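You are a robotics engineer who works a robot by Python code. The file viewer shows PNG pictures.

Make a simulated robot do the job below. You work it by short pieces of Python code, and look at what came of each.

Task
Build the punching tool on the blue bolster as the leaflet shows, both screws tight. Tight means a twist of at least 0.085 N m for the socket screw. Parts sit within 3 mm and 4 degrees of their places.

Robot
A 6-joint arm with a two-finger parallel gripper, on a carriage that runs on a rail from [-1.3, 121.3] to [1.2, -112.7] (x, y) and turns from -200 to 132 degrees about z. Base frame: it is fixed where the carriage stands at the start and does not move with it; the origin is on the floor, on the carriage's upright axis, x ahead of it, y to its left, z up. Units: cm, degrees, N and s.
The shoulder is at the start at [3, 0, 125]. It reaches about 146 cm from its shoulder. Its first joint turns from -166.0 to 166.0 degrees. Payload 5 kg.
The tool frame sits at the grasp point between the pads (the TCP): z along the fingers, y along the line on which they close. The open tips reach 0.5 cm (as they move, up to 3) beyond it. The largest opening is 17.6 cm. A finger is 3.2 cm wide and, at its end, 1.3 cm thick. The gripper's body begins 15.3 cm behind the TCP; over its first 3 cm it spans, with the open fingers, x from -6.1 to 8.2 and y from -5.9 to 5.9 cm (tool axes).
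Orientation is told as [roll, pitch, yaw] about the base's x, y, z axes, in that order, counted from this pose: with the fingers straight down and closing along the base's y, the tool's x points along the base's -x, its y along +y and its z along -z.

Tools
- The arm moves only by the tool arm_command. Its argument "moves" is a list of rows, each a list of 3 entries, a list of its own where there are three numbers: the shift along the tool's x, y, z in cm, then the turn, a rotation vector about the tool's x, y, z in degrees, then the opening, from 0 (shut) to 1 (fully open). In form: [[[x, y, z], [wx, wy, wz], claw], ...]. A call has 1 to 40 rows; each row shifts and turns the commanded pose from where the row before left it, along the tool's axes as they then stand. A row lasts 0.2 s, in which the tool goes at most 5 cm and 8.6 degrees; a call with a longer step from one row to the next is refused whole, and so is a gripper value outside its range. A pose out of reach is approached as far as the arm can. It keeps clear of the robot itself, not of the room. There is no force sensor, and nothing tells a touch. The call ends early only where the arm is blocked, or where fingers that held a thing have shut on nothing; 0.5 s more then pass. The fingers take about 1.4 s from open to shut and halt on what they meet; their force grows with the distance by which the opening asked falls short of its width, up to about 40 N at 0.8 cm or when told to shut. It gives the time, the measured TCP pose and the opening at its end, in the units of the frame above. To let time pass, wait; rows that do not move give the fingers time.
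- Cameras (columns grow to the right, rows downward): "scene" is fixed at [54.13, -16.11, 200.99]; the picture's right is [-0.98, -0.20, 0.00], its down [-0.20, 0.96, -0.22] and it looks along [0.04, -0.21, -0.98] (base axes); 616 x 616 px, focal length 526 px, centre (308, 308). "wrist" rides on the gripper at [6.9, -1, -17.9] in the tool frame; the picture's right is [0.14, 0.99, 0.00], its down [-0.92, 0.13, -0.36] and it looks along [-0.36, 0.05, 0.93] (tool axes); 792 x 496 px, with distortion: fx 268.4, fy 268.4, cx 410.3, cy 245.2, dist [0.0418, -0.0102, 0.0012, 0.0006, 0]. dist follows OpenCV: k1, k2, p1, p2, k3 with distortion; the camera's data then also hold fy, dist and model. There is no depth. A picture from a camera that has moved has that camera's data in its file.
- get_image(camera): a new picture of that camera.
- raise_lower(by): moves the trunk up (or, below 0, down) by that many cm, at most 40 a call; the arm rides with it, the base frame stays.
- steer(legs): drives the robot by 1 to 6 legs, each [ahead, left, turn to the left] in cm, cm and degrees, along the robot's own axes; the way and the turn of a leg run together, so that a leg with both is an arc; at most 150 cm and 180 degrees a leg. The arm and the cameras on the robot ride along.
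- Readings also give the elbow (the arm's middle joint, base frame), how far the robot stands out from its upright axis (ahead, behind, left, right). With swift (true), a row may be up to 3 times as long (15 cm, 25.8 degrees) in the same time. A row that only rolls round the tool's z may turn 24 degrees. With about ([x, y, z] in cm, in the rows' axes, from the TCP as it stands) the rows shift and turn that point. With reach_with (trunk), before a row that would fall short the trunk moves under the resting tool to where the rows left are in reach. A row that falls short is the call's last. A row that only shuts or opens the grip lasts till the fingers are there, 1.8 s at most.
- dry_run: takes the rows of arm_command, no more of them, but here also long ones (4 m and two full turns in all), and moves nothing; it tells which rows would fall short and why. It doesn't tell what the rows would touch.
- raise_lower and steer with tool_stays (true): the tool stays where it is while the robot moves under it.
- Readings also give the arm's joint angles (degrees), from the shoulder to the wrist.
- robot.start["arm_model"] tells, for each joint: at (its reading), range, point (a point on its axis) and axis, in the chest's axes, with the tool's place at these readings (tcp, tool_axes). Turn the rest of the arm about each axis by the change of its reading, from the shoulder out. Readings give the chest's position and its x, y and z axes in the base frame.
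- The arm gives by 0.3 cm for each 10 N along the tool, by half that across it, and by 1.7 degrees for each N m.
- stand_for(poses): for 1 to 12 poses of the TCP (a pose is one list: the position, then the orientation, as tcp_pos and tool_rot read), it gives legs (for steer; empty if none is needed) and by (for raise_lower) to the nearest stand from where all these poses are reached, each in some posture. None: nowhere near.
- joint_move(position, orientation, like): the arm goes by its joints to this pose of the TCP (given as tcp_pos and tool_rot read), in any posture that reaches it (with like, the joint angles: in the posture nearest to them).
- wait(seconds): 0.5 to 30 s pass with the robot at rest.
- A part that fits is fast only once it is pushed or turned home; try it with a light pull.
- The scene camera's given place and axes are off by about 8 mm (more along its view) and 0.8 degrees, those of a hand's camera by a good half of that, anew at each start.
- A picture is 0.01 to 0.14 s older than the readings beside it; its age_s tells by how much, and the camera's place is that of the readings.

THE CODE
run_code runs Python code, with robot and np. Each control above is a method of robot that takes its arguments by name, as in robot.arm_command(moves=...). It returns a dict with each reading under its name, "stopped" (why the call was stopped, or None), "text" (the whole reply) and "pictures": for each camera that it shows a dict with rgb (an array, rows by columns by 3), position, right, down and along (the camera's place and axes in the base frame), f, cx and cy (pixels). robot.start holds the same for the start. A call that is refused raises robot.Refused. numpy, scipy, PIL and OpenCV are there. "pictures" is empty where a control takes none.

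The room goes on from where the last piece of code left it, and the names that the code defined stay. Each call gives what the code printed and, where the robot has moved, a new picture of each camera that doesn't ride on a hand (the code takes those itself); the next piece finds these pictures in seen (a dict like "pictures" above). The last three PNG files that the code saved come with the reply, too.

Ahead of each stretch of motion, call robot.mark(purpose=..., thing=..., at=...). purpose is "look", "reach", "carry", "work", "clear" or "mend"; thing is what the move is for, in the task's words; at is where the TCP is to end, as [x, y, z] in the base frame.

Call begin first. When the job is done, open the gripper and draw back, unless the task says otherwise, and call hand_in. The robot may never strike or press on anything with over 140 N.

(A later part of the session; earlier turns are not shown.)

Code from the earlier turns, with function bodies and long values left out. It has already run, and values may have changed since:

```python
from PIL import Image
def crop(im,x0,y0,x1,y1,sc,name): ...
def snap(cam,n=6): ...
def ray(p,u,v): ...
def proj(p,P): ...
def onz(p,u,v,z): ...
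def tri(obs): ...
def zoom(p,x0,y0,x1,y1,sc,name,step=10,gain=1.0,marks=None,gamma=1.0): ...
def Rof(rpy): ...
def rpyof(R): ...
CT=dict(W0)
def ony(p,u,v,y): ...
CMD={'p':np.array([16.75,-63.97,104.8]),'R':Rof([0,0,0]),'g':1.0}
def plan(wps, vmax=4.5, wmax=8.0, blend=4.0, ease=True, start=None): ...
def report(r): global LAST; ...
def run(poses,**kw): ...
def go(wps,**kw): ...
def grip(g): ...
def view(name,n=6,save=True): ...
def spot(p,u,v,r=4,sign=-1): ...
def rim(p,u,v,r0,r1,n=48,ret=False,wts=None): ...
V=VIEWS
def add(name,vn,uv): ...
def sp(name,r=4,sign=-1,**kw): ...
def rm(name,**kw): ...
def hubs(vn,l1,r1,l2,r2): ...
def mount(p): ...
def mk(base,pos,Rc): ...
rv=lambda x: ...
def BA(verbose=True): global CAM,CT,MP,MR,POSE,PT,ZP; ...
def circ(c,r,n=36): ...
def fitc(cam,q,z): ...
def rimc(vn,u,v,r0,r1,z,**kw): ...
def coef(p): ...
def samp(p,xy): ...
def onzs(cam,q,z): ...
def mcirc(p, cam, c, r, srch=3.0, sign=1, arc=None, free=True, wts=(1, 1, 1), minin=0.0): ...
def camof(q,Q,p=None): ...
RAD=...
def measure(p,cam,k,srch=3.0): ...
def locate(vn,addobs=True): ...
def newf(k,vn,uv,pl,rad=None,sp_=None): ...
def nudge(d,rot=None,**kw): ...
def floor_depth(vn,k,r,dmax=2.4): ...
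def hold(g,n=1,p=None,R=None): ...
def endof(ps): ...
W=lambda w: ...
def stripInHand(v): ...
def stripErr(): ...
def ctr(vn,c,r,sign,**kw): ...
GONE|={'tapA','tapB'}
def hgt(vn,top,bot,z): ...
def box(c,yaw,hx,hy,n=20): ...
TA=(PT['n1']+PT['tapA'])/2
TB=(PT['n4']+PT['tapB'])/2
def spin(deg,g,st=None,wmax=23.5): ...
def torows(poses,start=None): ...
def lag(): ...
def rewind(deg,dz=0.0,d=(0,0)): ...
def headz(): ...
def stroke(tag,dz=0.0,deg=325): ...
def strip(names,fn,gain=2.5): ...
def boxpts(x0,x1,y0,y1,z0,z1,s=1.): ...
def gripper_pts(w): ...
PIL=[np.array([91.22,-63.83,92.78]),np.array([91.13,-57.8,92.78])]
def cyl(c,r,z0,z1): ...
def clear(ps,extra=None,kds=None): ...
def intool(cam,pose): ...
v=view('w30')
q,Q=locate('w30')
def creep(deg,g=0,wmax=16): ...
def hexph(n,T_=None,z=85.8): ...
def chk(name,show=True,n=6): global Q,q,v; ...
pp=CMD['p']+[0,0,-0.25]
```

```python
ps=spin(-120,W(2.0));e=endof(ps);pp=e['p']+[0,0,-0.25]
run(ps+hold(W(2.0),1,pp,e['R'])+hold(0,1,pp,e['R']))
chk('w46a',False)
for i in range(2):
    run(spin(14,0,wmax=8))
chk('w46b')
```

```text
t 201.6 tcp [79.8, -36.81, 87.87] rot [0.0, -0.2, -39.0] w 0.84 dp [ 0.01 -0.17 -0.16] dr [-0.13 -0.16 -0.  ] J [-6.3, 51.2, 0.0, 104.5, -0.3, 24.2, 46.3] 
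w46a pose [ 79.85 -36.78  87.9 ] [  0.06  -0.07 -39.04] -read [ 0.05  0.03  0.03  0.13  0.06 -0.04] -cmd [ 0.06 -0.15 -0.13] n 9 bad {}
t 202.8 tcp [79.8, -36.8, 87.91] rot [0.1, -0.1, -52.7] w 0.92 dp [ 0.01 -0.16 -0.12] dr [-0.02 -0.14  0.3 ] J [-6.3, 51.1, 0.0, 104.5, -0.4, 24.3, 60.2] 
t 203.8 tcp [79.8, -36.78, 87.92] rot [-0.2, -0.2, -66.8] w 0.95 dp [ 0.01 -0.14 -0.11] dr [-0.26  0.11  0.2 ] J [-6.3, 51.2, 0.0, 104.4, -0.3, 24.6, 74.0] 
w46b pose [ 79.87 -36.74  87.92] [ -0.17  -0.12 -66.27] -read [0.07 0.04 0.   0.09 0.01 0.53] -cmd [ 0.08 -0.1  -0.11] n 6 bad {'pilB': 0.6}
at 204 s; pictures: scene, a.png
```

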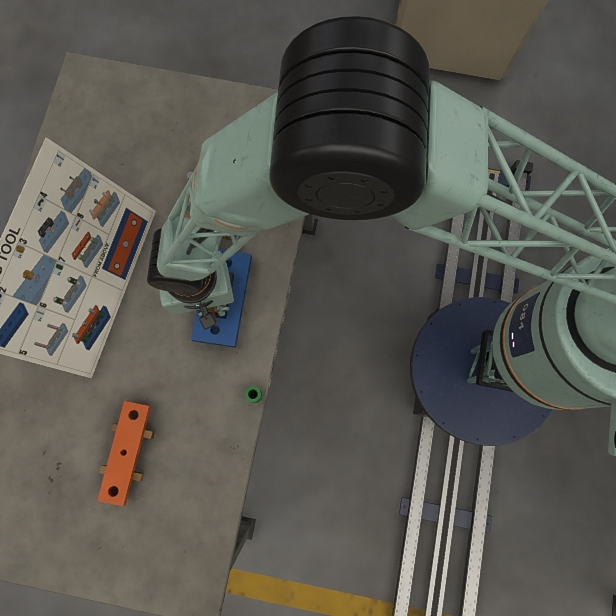

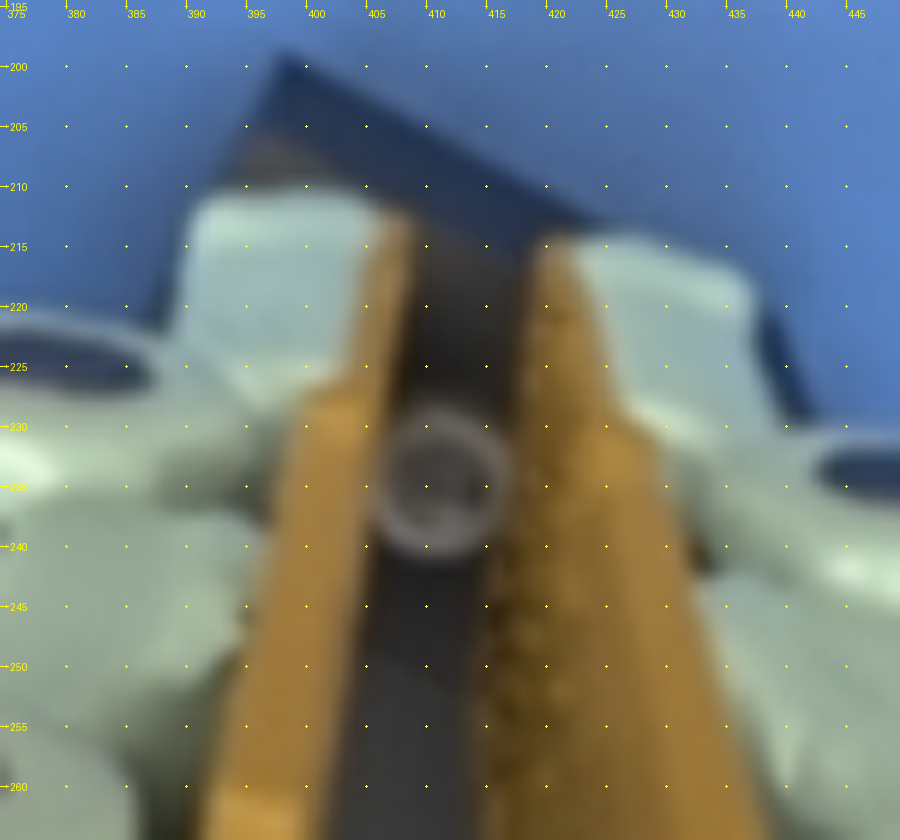

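```python
for i in(0,1):
    obs=[]
    for vn in('w5','w29'):
        m=mcirc(V[vn],CAM[vn],PIL[i],.8,sign=-1,srch=2.5);obs.append((CAM[vn],*proj(CAM[vn],m[0])));print(vn,m)
    PIL[i],e=tri(obs);print(PIL[i],e)
print([onz(CAM['w15'],*u,83.0) for u in((672,172),(684,154.5),(683,182))],[onz(CAM['w15'],*u,83.0) for u in((636,236),(650,222.5),(643,245.5))])
robot.mark(purpose='clear',thing='second socket screw',at=[TB[0],TB[1],90.0])
grip(W(2.0))
OFF=np.array([0.03,-0.2,-0.16]);p0=CMD['p'].copy();Rp=Rof([0,0,-67])
robot.mark(purpose='reach',thing='first guide pillar',at=[PIL[1][0],PIL[1][1],92.2])
ps=plan([(p0+[0,0,4],None,W(2.2)),([85,-46,98],),(np.r_[PIL[1][:2],98.3]-OFF,None,W(3.6)),(np.r_[PIL[1][:2],96.2]-OFF,)],vmax=3.2,blend=2.5);print(clear(ps));run(ps)
v=view('w47');q,Q=locate('w47',False)
m=mcirc(v,CAM['w47'],PIL[1],.8,sign=-1);print(m)
zoom(v,350,160,480,290,8,'a.png',gain=1.3,marks=np.vstack([proj(CAM['w47'],circ([*m[0][:2],z],.9)) for z in(92.6,83)]))
```

```text
w5 (array([ 91.206, -63.816,  92.78 ]), np.float64(0.8306538845969753), np.float64(0.925))
w29 (array([ 91.146, -63.719,  92.78 ]), np.float64(0.8444678704001872), np.float64(1.0))
[ 91.15  -63.738  92.826] [0.0, 0.0]
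w5 (array([ 91.152, -57.805,  92.78 ]), np.float64(0.8327075551107035), np.float64(0.95))
w29 (array([ 91.078, -57.715,  92.78 ]), np.float64(0.840527486129757), np.float64(1.0))
[ 91.086 -57.745  92.829] [0.0, 0.0]
[array([ 90.088, -58.249,  83.   ]), array([ 90.26 , -56.773,  83.   ]), array([ 91.442, -58.834,  83.   ])] [array([ 90.066, -64.176,  83.   ]), array([ 90.627, -62.718,  83.   ]), array([ 91.159, -64.923,  83.   ])]
t 204.5 tcp [79.8, -36.8, 87.91] rot [-0.1, 0.1, -67.1] w 1.98 dp [ 0.01 -0.16 -0.12] dr [ 0.05  0.13 -0.1 ] J [-6.3, 51.2, 0.0, 104.4, -0.1, 24.5, 74.3] 
([(np.float64(inf), 0), (np.float64(1.0), 11)], 12)
t 207.5 tcp [91.1, -57.53, 96.33] rot [0.0, -0.3, -67.1] w 3.45 dp [ 0.04  0.02 -0.03] dr [-0.28 -0.12 -0.1 ] J [8.1, 51.6, 0.0, 86.8, -0.4, 41.4, 60.0] 
w47 pose [ 91.07 -57.61  96.22] [  0.    -0.32 -67.12] -read [-0.03 -0.08 -0.11 -0.02 -0.01 -0.02] -cmd [ 0.02 -0.07 -0.14] n 12 bad {}
(array([ 91.141, -57.734,  92.829]), np.float64(0.8395257219501209), np.float64(0.75))
at 207 s; pictures: scene, w47.png, a.png
```

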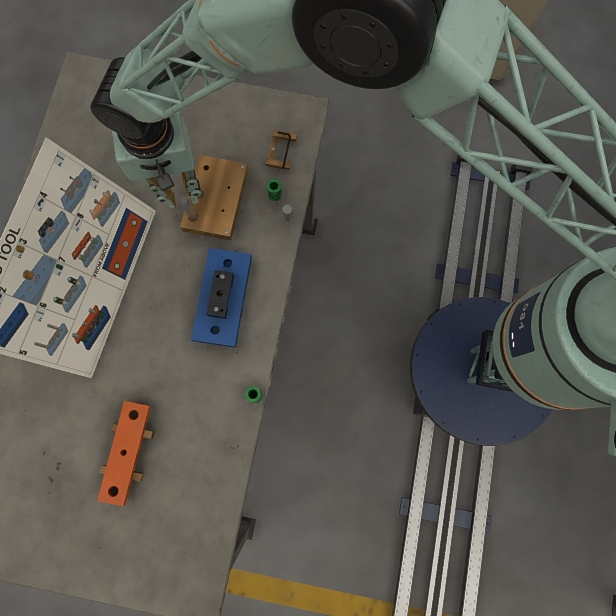

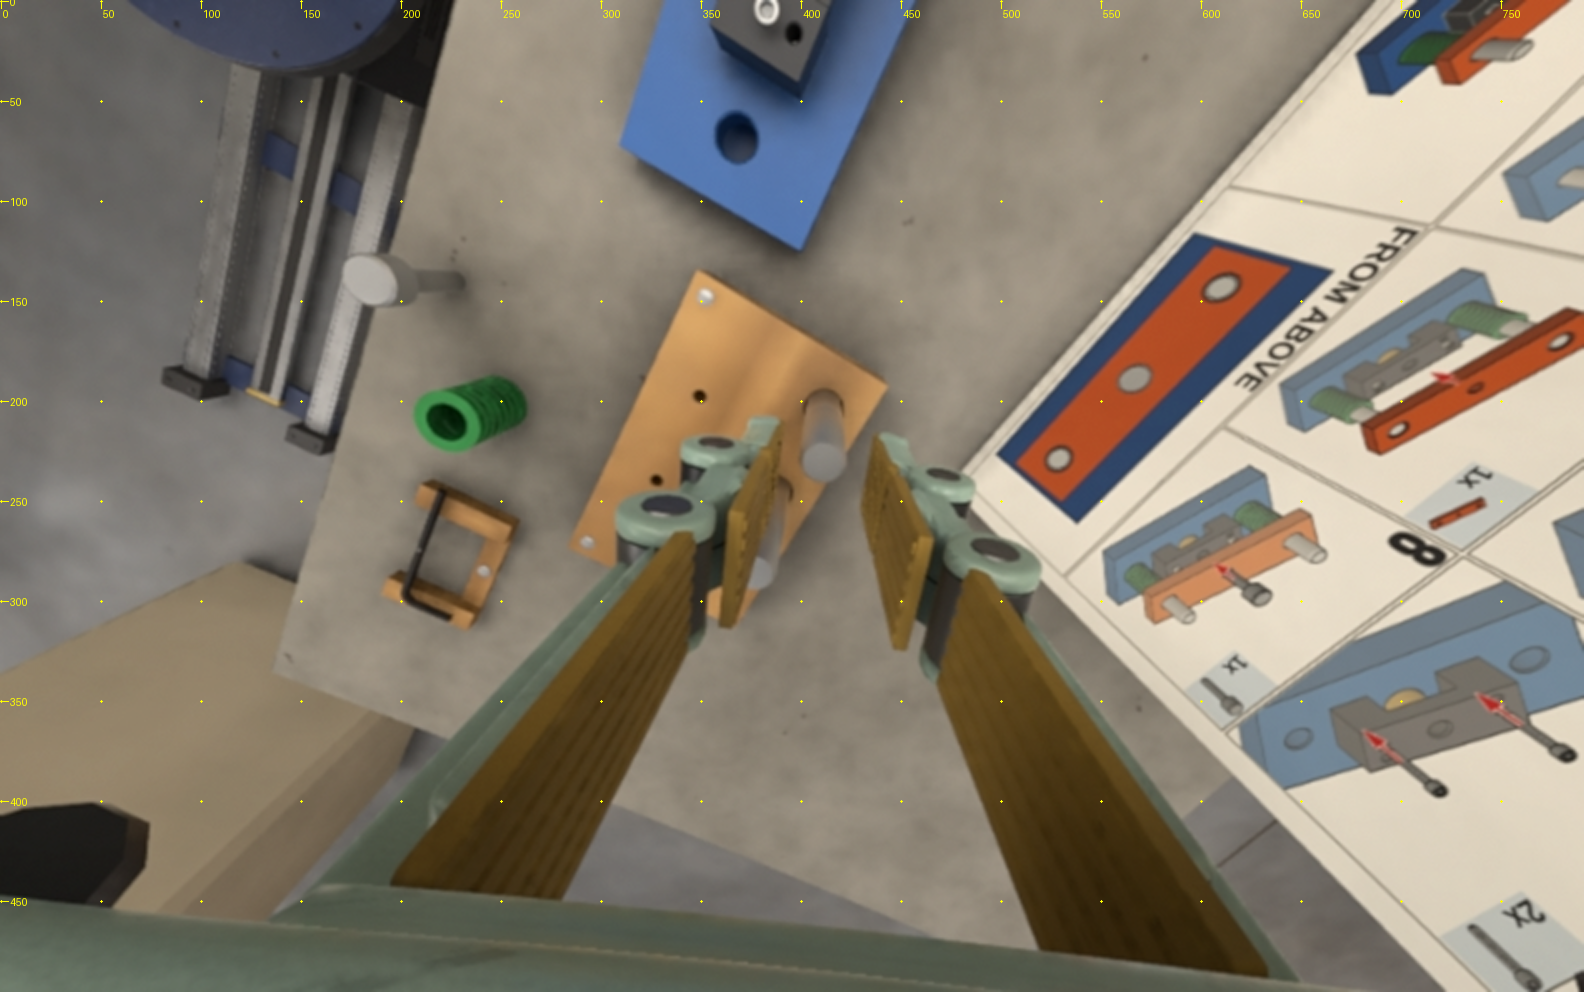

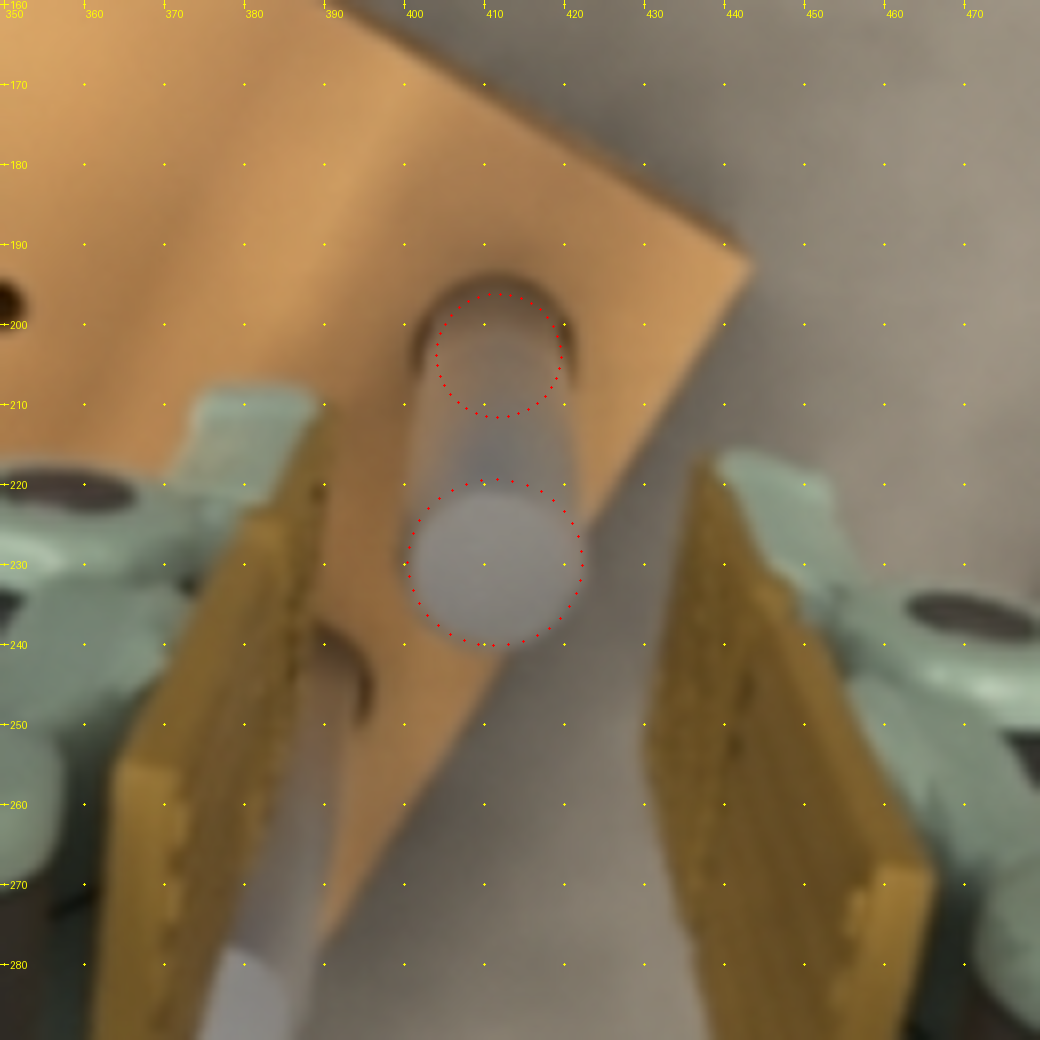

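```python
d=np.array([91.12,-57.73,92.0])-q;p0=CMD['p'].copy()
go([(p0+d*[1,1,.3],),(p0+d,)],vmax=1.6,blend=1)
run(hold(W(2.6))+hold(0))
chk('w48',False);zt=q[2]-92.83;m=mcirc(v,CT,[0,0,zt],.84,sign=0);print(zt,m);AXP=Q.T@[0,0,-1];print(AXP)
zoom(v,350,170,480,300,8,'b.png',gain=1.4,marks=np.vstack([proj(CT,circ(m[0]+t*AXP,1.0)) for t in(0.2,9.8)]))
PTOP=m[0]
HB=PT['pilB'].copy();HA=PT['pilA'].copy()
robot.mark(purpose='carry',thing='first guide pillar',at=[HB[0],HB[1],91.7])
p0=CMD['p'].copy();tg=np.r_[HB[:2],95.6]-OFF
go([(p0+[0,0,4],),(p0+[0,0,7.5],),(tg+[1,-1,3.6],),(tg+[0,0,1.5],),(tg,)],vmax=2.6,blend=2.5)
v=view('w49');q,Q=locate('w49',False)
zoom(v,360,160,470,290,8,'a.png',gain=1.4,marks=np.vstack([proj(CT,circ(PTOP+t*AXP,1.0)) for t in(0.2,12)]))
```

```text
t 209.0 tcp [90.99, -57.85, 91.86] rot [-0.1, -0.2, -67.1] w 3.45 dp [-0.11 -0.19 -0.28] dr [-0.22  0.01 -0.1 ] J [8.3, 54.4, 0.0, 86.9, -0.4, 38.7, 59.9] 
t 209.9 tcp [90.98, -57.85, 91.87] rot [-0.1, -0.2, -67.1] w 1.95 dp [-0.12 -0.19 -0.27] dr [-0.22  0.01 -0.1 ] J [8.3, 54.4, 0.0, 86.9, -0.4, 38.7, 59.9] 
w48 pose [ 91.   -57.81  91.9 ] [ -0.12  -0.21 -67.12] -read [ 0.02  0.04  0.03 -0.02  0.02 -0.02] -cmd [-0.1  -0.15 -0.24] n 10 bad {}
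-0.9310977783445225 (array([ 0.033, -0.057, -0.931]), np.float64(0.8221985903079961), np.float64(0.85))
[0.004 0.002 1.   ]
t 213.8 tcp [79.76, -32.51, 95.3] rot [-0.2, -0.1, -67.2] w 1.95 dp [ 0.15 -0.06 -0.46] dr [-0.17  0.15 -0.2 ] J [-9.4, 45.9, 0.0, 103.7, -0.3, 30.5, 77.6] 
w49 pose [ 79.76 -32.55  95.32] [ -0.22  -0.07 -67.14] -read [-0.   -0.04  0.02  0.02  0.03  0.06] -cmd [ 0.15 -0.1  -0.44] n 8 bad {}
at 214 s; pictures: scene, b.png, w49.png, a.png
```

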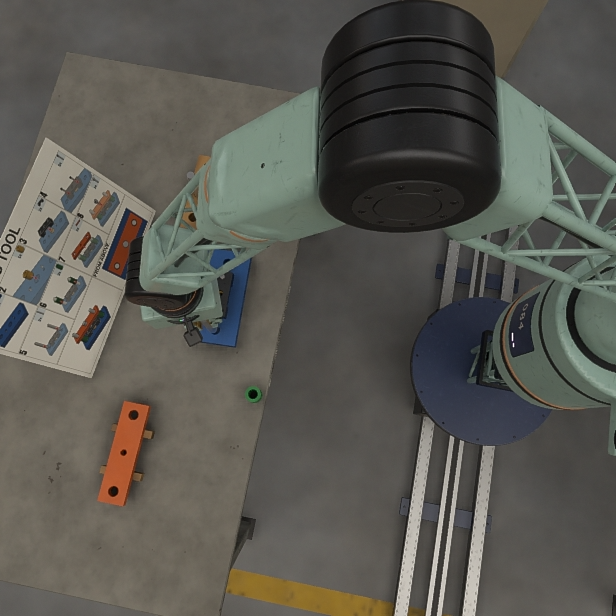

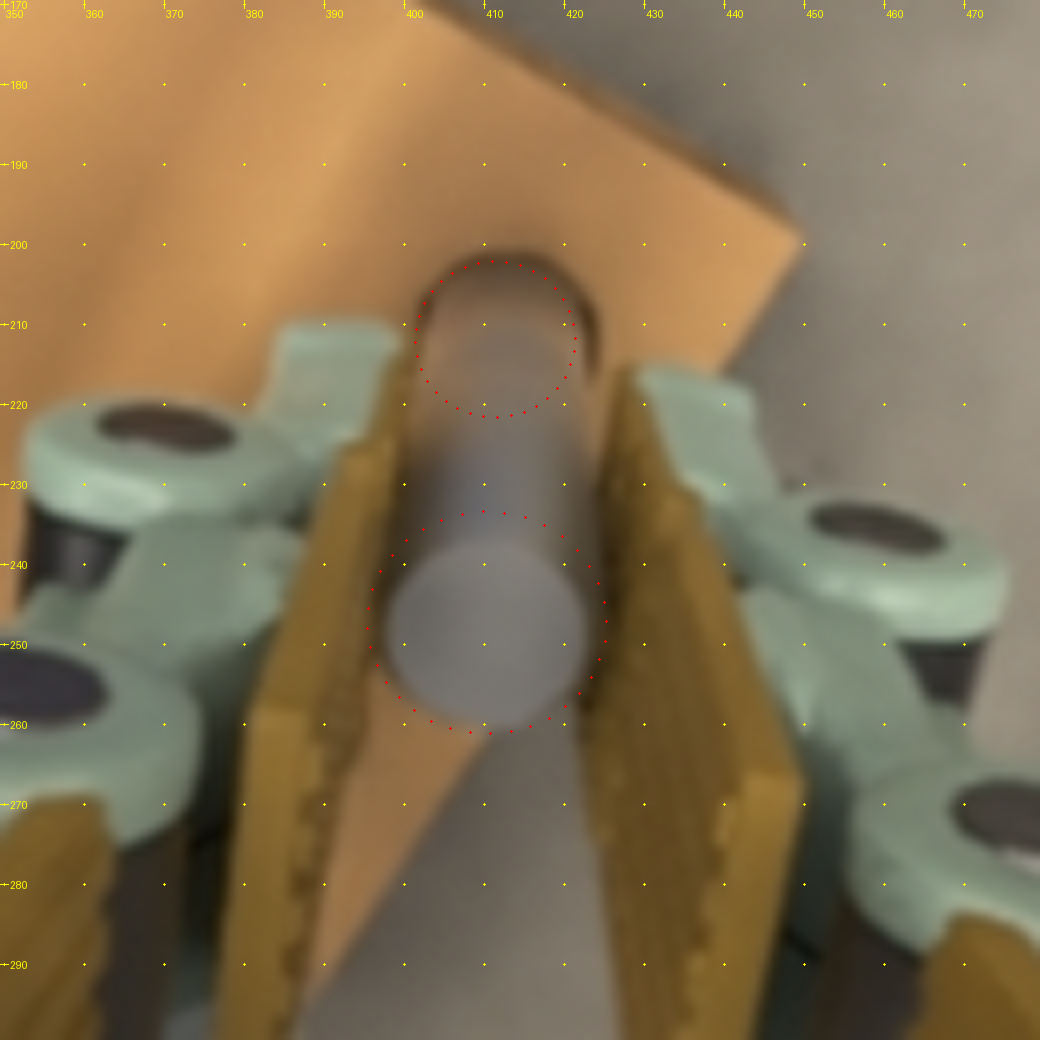

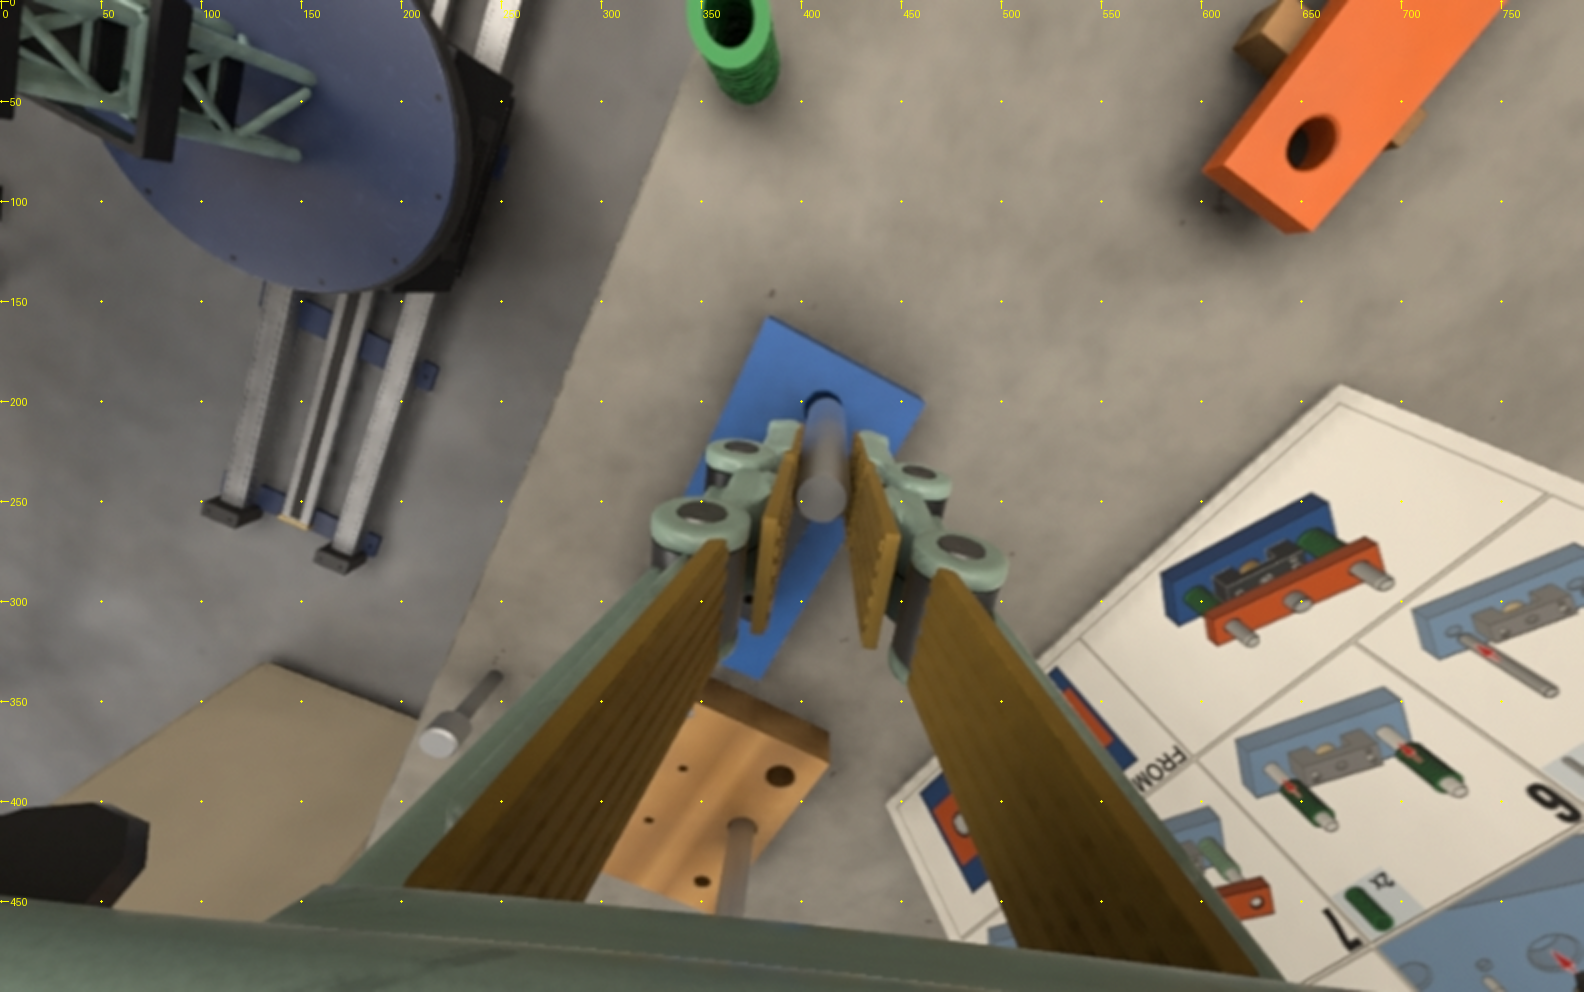

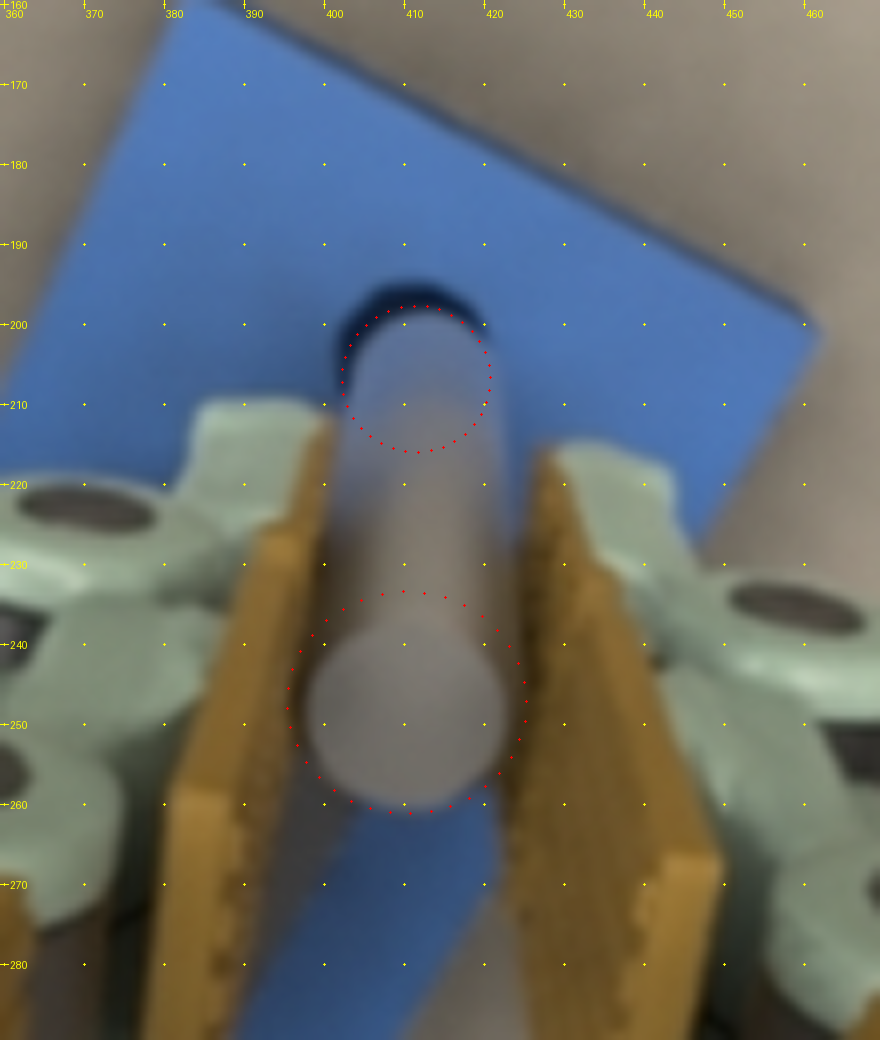

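```python
def foot():
    m=mcirc(v,CT,PTOP+11.8*AXP+[0,.1,0],1.0,sign=-1,arc=(-70,55),free=False,srch=1.5,wts=(3,0,0));print('foot',m);return m[0]+[0,0,.2]
PF=foot();f=q+Q@PF;print(f,HB)
GONE.add('pilB')
e=np.r_[HB[:2]-f[:2],82.8-f[2]];print(e)
nudge(e,vmax=0.6)
chk('w50',False);f=q+Q@PF;print(f,HB-f)
zoom(v,380,180,445,250,14,'a.png',gain=1.5,marks=np.vstack([proj(CT,circ(PF,1.0))]))
```

```text
foot (array([ 0.052,  0.077, 10.869]), np.float64(1.0), np.float64(1.0))
[ 79.775 -32.502  84.254] [ 79.642 -32.653  82.386]
[-0.132 -0.151 -1.454]
t 215.0 tcp [79.44, -32.8, 93.87] rot [-0.2, -0.1, -67.2] w 1.95 dp [-0.04 -0.2  -0.44] dr [-0.17  0.15 -0.2 ] J [-9.3, 46.8, 0.0, 104.1, -0.4, 29.3, 77.5] 
w50 pose [ 79.53 -32.8   94.01] [ -0.13  -0.11 -67.13] -read [ 0.09  0.    0.14  0.02 -0.07  0.07] -cmd [ 0.05 -0.2  -0.3 ] n 6 bad {}
[ 79.562 -32.75   82.937] [ 0.081  0.097 -0.551]
at 215 s; pictures: scene, a.png
```

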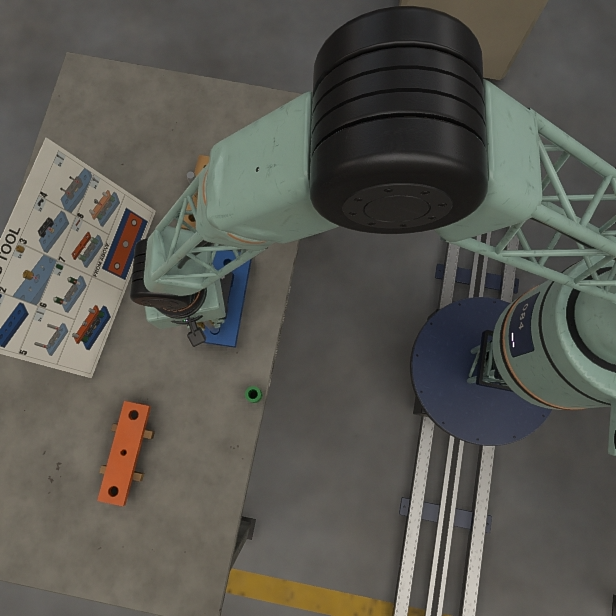

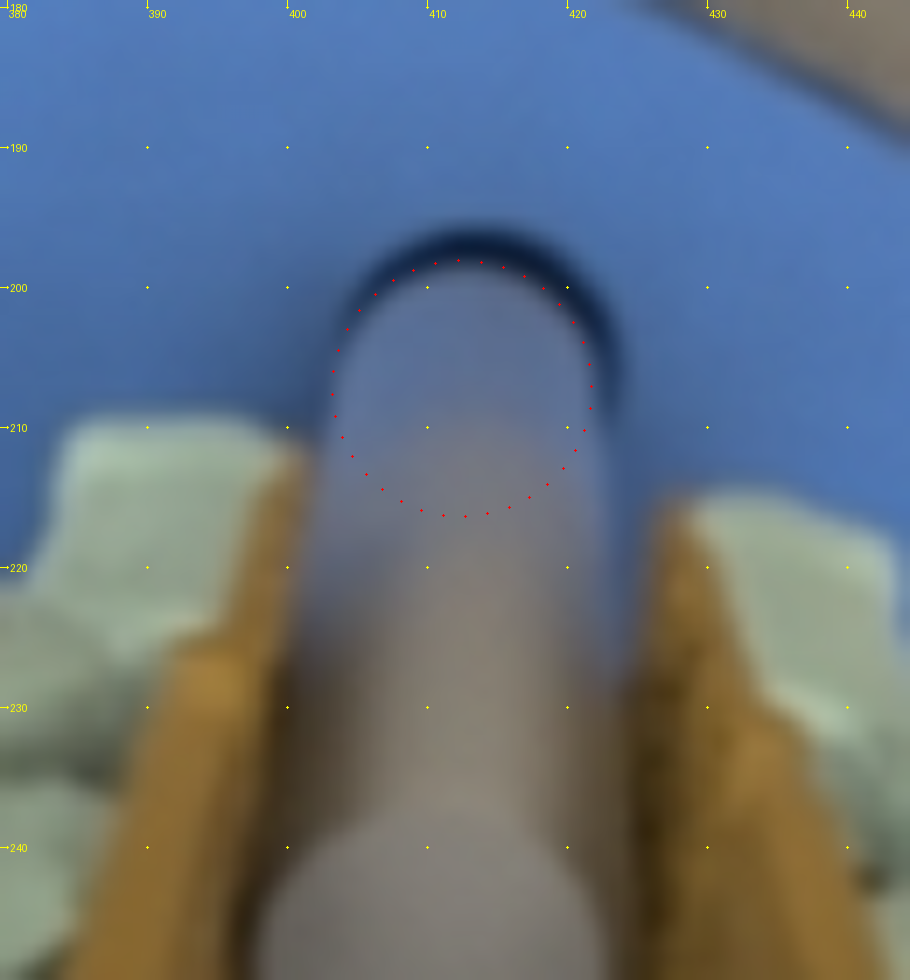

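```python
p0=CMD['p'].copy();e=np.array([0.06,0.07,0])
go([(p0+e+[0,0,-.2],),(p0+e+[0.02,0,-1.0],),(p0+e+[0.07,0.03,-2.7],)],vmax=0.45,blend=.1)
chk('w51',False);f=q+Q@PF;print(f,HB-f,mcirc(v,CT,PTOP,.83,sign=0))
zoom(v,380,180,445,270,11,'a.png',gain=1.5)
```

```text
t 216.7 tcp [79.76, -32.67, 91.6] rot [0.0, -0.1, -67.2] w 1.95 dp [ 0.15 -0.17 -0.01] dr [-0.09 -0.04 -0.2 ] J [-9.3, 48.6, 0.0, 104.1, -0.4, 27.3, 77.6] 
w51 pose [ 79.66 -32.7   91.57] [ -0.04  -0.12 -67.17] -read [-0.1  -0.03 -0.03 -0.04  0.03  0.03] -cmd [ 0.05 -0.2  -0.03] n 6 bad {}
[ 79.715 -32.647  80.506] [-0.073 -0.006  1.88 ] (array([-0.01 , -0.01 , -0.931]), np.float64(0.8335773953884952), np.float64(0.9))
at 217 s; pictures: scene, a.png
```

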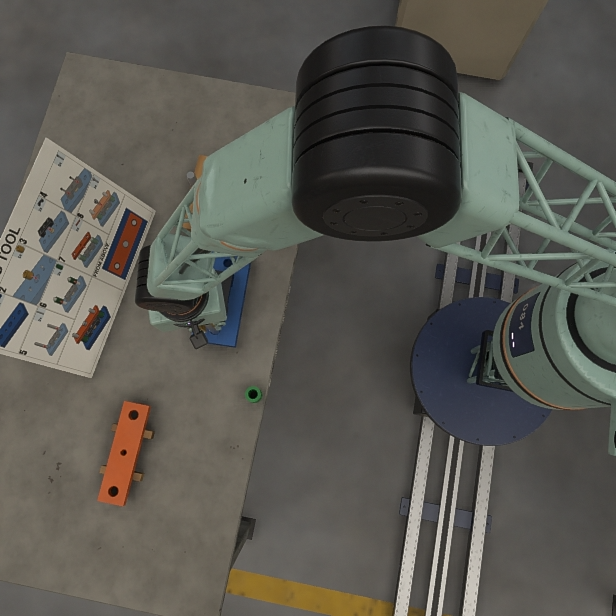

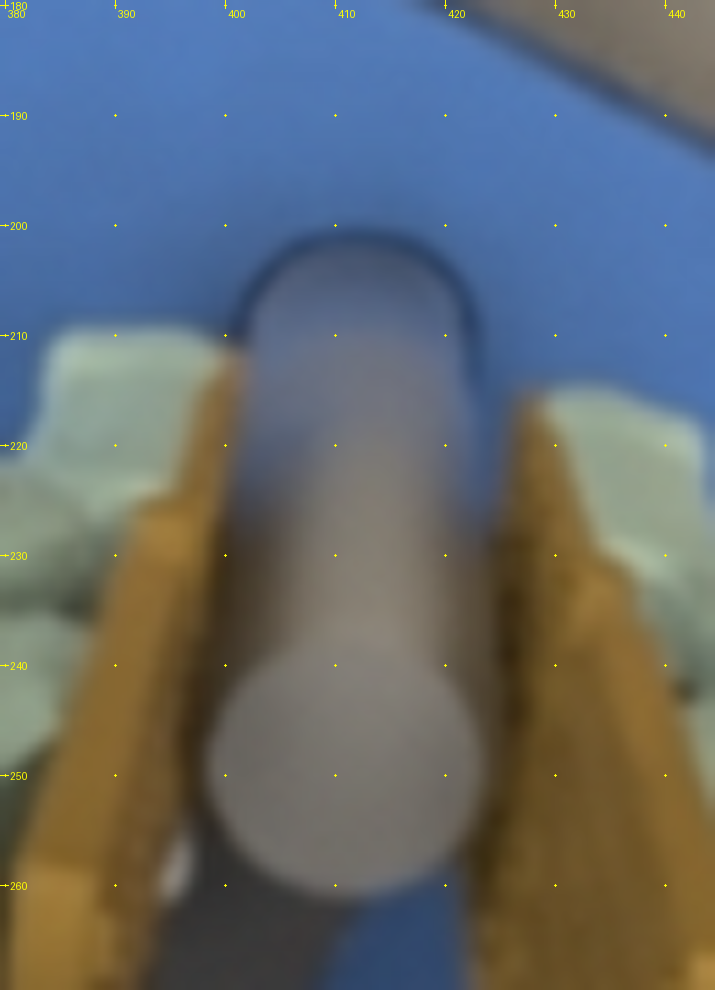

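```python
robot.mark(purpose='work',thing='first guide pillar',at=[HB[0],HB[1],91.55])
nudge([0,0,-0.55],vmax=0.35)
chk('w52',False);print(q+Q@PF,mcirc(v,CT,PTOP,.83,sign=0))
nudge([0,0,0.55+0.2+0.25],vmax=0.45)
chk('w53',False);print(q+Q@PF,mcirc(v,CT,PTOP,.83,sign=0))
```

```text
t 217.6 tcp [79.79, -32.64, 91.59] rot [0.0, -0.2, -67.2] w 1.95 dp [ 0.18 -0.14  0.53] dr [-0.18 -0.08 -0.2 ] J [-9.4, 48.6, 0.0, 104.0, -0.5, 27.3, 77.7] 
w52 pose [ 79.69 -32.67  91.56] [ -0.01  -0.19 -67.19] -read [-0.1  -0.03 -0.03  0.01  0.02  0.01] -cmd [ 0.08 -0.16  0.51] n 6 bad {}
[ 79.75  -32.623  80.495] (array([-0.012,  0.006, -0.931]), np.float64(0.8330808608652449), np.float64(0.925))
t 218.7 tcp [79.62, -32.66, 91.83] rot [0.1, 0.0, -67.2] w 1.95 dp [ 0.01 -0.16 -0.23] dr [ 0.04 -0.09 -0.2 ] J [-9.3, 48.3, 0.0, 104.2, -0.2, 27.3, 77.4] 
w53 pose [ 79.68 -32.69  91.77] [  0.18  -0.01 -67.15] -read [ 0.06 -0.03 -0.06  0.02 -0.08  0.05] -cmd [ 0.07 -0.19 -0.28] n 6 bad {}
[ 79.761 -32.6    80.705] (array([-0.007,  0.005, -0.931]), np.float64(0.8326790063687161), np.float64(0.9))
at 219 s; pictures: scene
```

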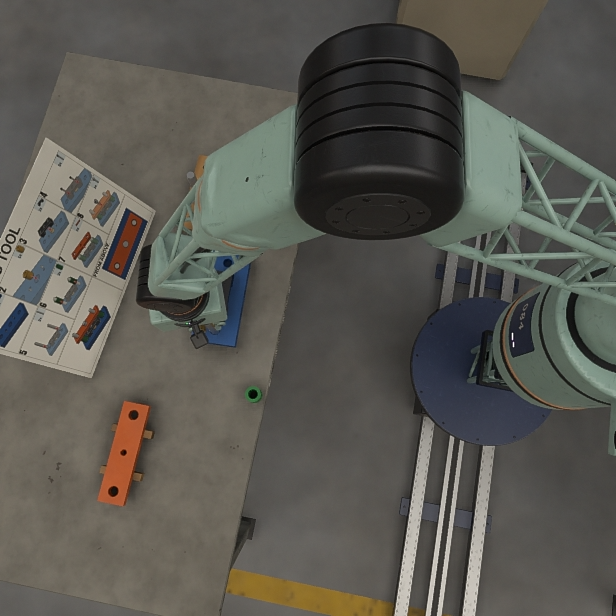

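```python
nudge([-0.03,0.02,-0.5],vmax=0.4)
robot.mark(purpose='clear',thing='first guide pillar',at=[HB[0],HB[1],97])
run(hold(W(1.9))+hold(W(3.5)))
p0=CMD['p'].copy();OFF=np.array([-0.05,-0.12,-0.2])
robot.mark(purpose='reach',thing='second guide pillar',at=[PIL[0][0],PIL[0][1],92.0])
go([(p0+[0,0,4],),(p0+[0,0,7.5],),(np.r_[PIL[0][:2],99]-OFF,),(np.r_[PIL[0][:2],96.2]-OFF,)],vmax=3.2,blend=2.5)
v=view('w54');q,Q=locate('w54',False)
m=mcirc(v,CAM['w54'],PIL[0],.83,sign=0);print(m)
mh=mcirc(v,CAM['w54'],[*PIL[1][:2],82.95],1.1);print(mh);PT['wh']=mh[0]
zoom(v,350,120,480,290,6,'a.png',gain=1.8,marks=np.vstack([proj(CAM['w54'],circ([*mh[0][:2],z],1.07)) for z in(80.83,)]))
```

```text
t 219.6 tcp [79.59, -32.64, 91.59] rot [0.1, -0.1, -67.2] w 1.95 dp [ 0.01 -0.16  0.03] dr [-0.05 -0.13 -0.2 ] J [-9.3, 48.5, 0.0, 104.2, -0.4, 27.1, 77.6] 
t 220.4 tcp [79.63, -32.74, 91.21] rot [-0.3, -0.2, -67.3] w 3.52 dp [ 0.05 -0.26 -0.35] dr [-0.3  0.2 -0.3] J [-9.4, 48.9, 0.0, 103.9, -0.6, 27.6, 77.8] 
t 224.1 tcp [91.09, -63.84, 96.13] rot [-0.1, -0.1, -67.1] w 3.52 dp [-0.11 -0.22 -0.27] dr [-0.13  0.05 -0.1 ] J [12.1, 52.5, 0.0, 85.0, -0.2, 42.5, 55.9] 
w54 pose [ 91.1  -63.78  96.04] [ -0.07  -0.03 -67.1 ] -read [ 0.01  0.06 -0.09  0.07 -0.01 -0.  ] -cmd [-0.1  -0.16 -0.36] n 11 bad {}
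(array([ 91.207, -63.743,  92.826]), np.float64(0.8484892361014503), np.float64(0.775))
(array([ 91.091, -57.766,  82.95 ]), np.float64(1.1012804324433139), np.float64(1.0))
at 224 s; pictures: scene, w54.png, a.png
```

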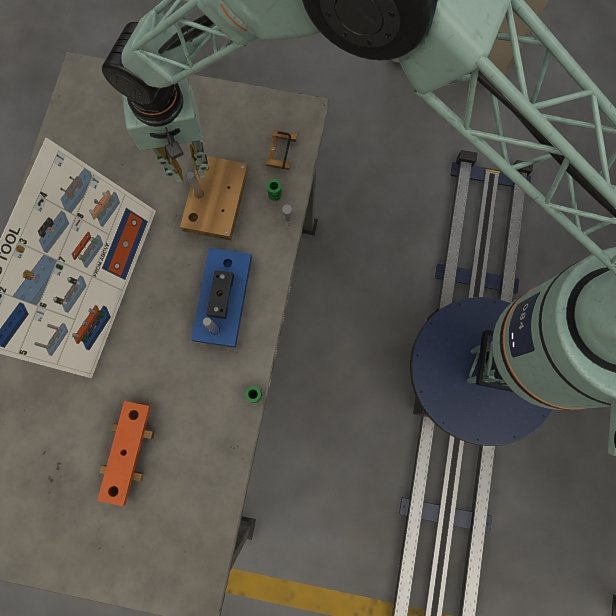

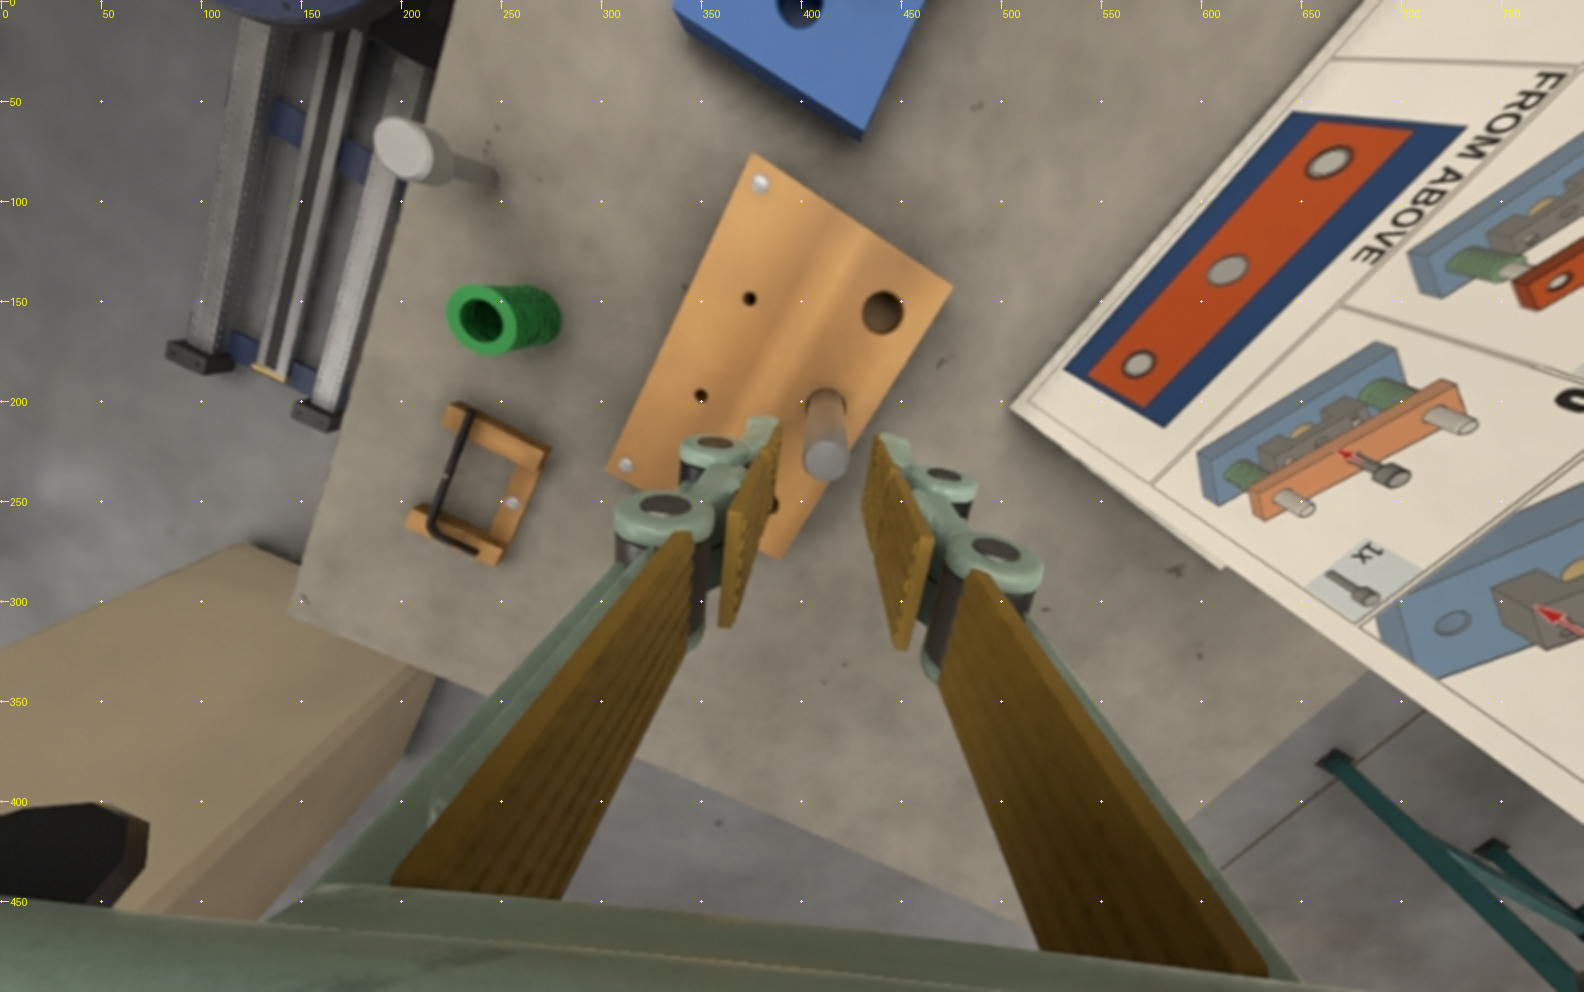

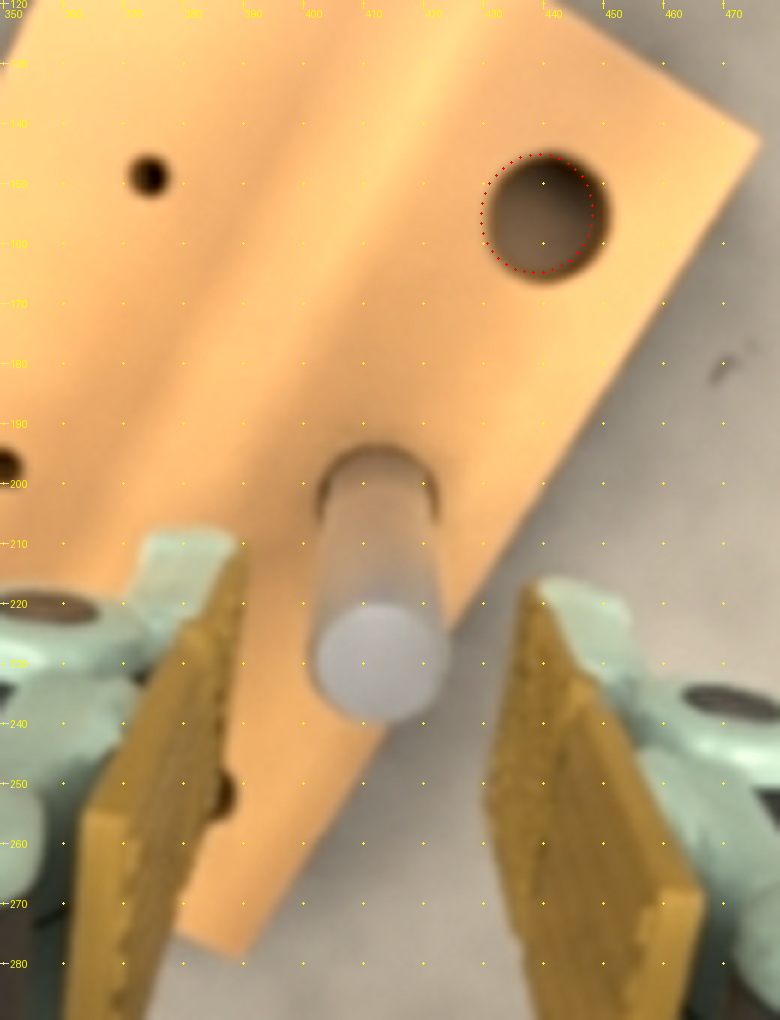

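```python
RAD['wh']=1.1
d=np.array([91.2,-63.74,91.95])-q;p0=CMD['p'].copy()
go([(p0+d*[1,1,.3],),(p0+d,)],vmax=1.6,blend=1)
run(hold(W(2.6))+hold(0))
chk('w55',False);zt=q[2]-92.83;m=mcirc(v,CT,[0,0,zt],.84,sign=0);print(zt,m);AXP=Q.T@[0,0,-1];PTOP=m[0]
robot.mark(purpose='carry',thing='second guide pillar',at=[HA[0],HA[1],91.6])
OFF=np.array([0.1,-0.13,-0.38]);GONE.add('pilA')
p0=CMD['p'].copy();tg=np.r_[HA[:2],83.1+12+zt]-OFF
go([(p0+[0,0,3.5],),(p0+[0,0,6],),(tg+[.5,-.7,3.3],),(tg+[0,0,1.5],),(tg,)],vmax=2.4,blend=2.2)
chk('w56',False);PF=foot();f=q+Q@PF;print(f,HA-f)
zoom(v,380,180,445,270,11,'a.png',gain=1.5,marks=np.vstack([proj(CT,circ(PF,1.0))]))
for T_ in(TA,TB):hexph('w56',T_,85.68)
```

```text
t 225.4 tcp [91.39, -63.83, 92.03] rot [-0.1, -0.2, -67.1] w 3.52 dp [ 0.09 -0.25 -0.28] dr [-0.22  0.01 -0.1 ] J [12.0, 55.1, 0.0, 84.9, -0.3, 40.0, 56.0] 
t 226.3 tcp [91.33, -63.84, 92.1] rot [0.0, -0.2, -67.1] w 1.98 dp [ 0.03 -0.26 -0.21] dr [-0.18 -0.08 -0.1 ] J [12.1, 55.1, 0.0, 84.9, -0.3, 40.0, 56.0] 
w55 pose [ 91.28 -63.79  92.07] [ -0.01  -0.16 -67.1 ] -read [-0.05  0.05 -0.03  0.04  0.03  0.  ] -cmd [-0.01 -0.21 -0.24] n 12 bad {}
-0.7641577857561543 (array([-0.023,  0.027, -0.764]), np.float64(0.8414643609174852), np.float64(0.775))
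t 229.4 tcp [80.48, -48.63, 94.47] rot [-0.1, -0.2, -67.1] w 1.98 dp [ 0.02 -0.14 -0.25] dr [-0.22  0.01 -0.1 ] J [2.6, 46.3, 0.0, 104.5, -0.4, 29.2, 65.6] 
w56 pose [ 80.44 -48.69  94.35] [ -0.13  -0.12 -67.11] -read [-0.04 -0.06 -0.12  0.06  0.06 -0.01] -cmd [-0.02 -0.2  -0.36] n 11 bad {}
foot (array([ 0.068, -0.054, 11.036]), np.float64(1.0), np.float64(0.9666666666666667))
[ 80.351 -48.68   83.117] [ 0.206  0.059 -0.731]
w56 amp [7.  1.4 0.5 0.7 0.5 0.6 0.2] ang6 3.1 mean 123
w56 amp [3.4 3.  1.5 3.1 2.8 1.6 0.4] ang6 6.5 mean 131
at 229 s; pictures: scene, a.png
```

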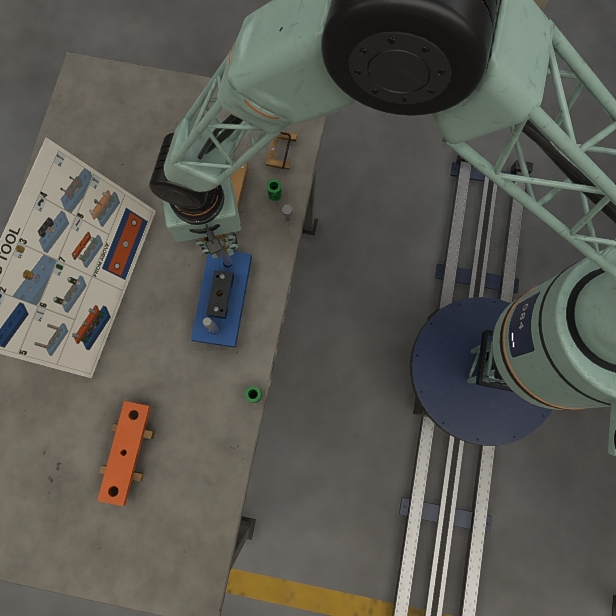

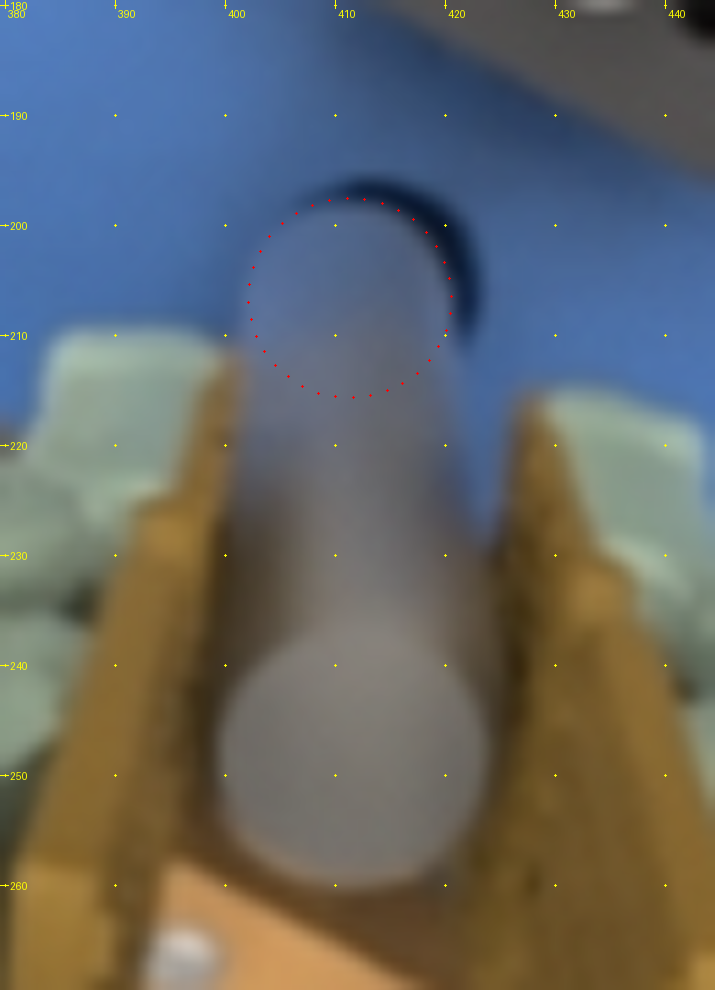

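```python
p0=CMD['p'].copy();e=np.array([0.16,0.04,0])
go([(p0+e+[0,0,-.35],),(p0+e+[0,0,-1.2],),(p0+e+[-0.06,0.02,-2.8],)],vmax=0.45,blend=.1)
chk('w57',False);f=q+Q@PF;print(f,HA-f,mcirc(v,CT,PTOP,.83,sign=0))
assert f[2]<80.75
robot.mark(purpose='work',thing='second guide pillar',at=[HA[0],HA[1],91.7])
nudge([0,0,-0.6],vmax=0.35)
chk('w58',False);f=q+Q@PF;print(f,HA-f,mcirc(v,CT,PTOP,.83,sign=0))
zoom(v,0,0,792,496,2,'a.png',step=50,gain=1.3)
```

```text
t 231.4 tcp [80.7, -48.65, 91.73] rot [0.0, -0.5, -67.0] w 1.98 dp [ 0.14 -0.22 -0.19] dr [-0.46 -0.2  -0.  ] J [2.4, 48.3, 0.0, 104.5, -0.8, 27.0, 66.2] 
w57 pose [ 80.59 -48.6   91.73] [  0.01  -0.43 -67.14] -read [-0.11  0.05 -0.    0.07  0.02 -0.14] -cmd [ 0.04 -0.17 -0.19] n 11 bad {}
[ 80.552 -48.638  80.491] [0.005 0.016 1.895] (array([-0.003,  0.01 , -0.764]), np.float64(0.8325638356975008), np.float64(0.775))
t 232.4 tcp [80.7, -48.67, 91.72] rot [0.0, -0.1, -67.1] w 1.98 dp [ 0.14 -0.24  0.4 ] dr [-0.09 -0.04 -0.1 ] J [2.6, 48.4, 0.0, 104.3, -0.3, 27.2, 65.5] 
w58 pose [ 80.57 -48.62  91.73] [  0.16  -0.18 -67.08] -read [-0.13  0.05  0.01 -0.02 -0.18  0.02] -cmd [ 0.02 -0.19  0.42] n 11 bad {}
[ 80.538 -48.602  80.498] [ 0.018 -0.019  1.888] (array([ 0.019,  0.012, -0.764]), np.float64(0.8327176874963573), np.float64(0.85))
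at 232 s; pictures: scene, a.png
```

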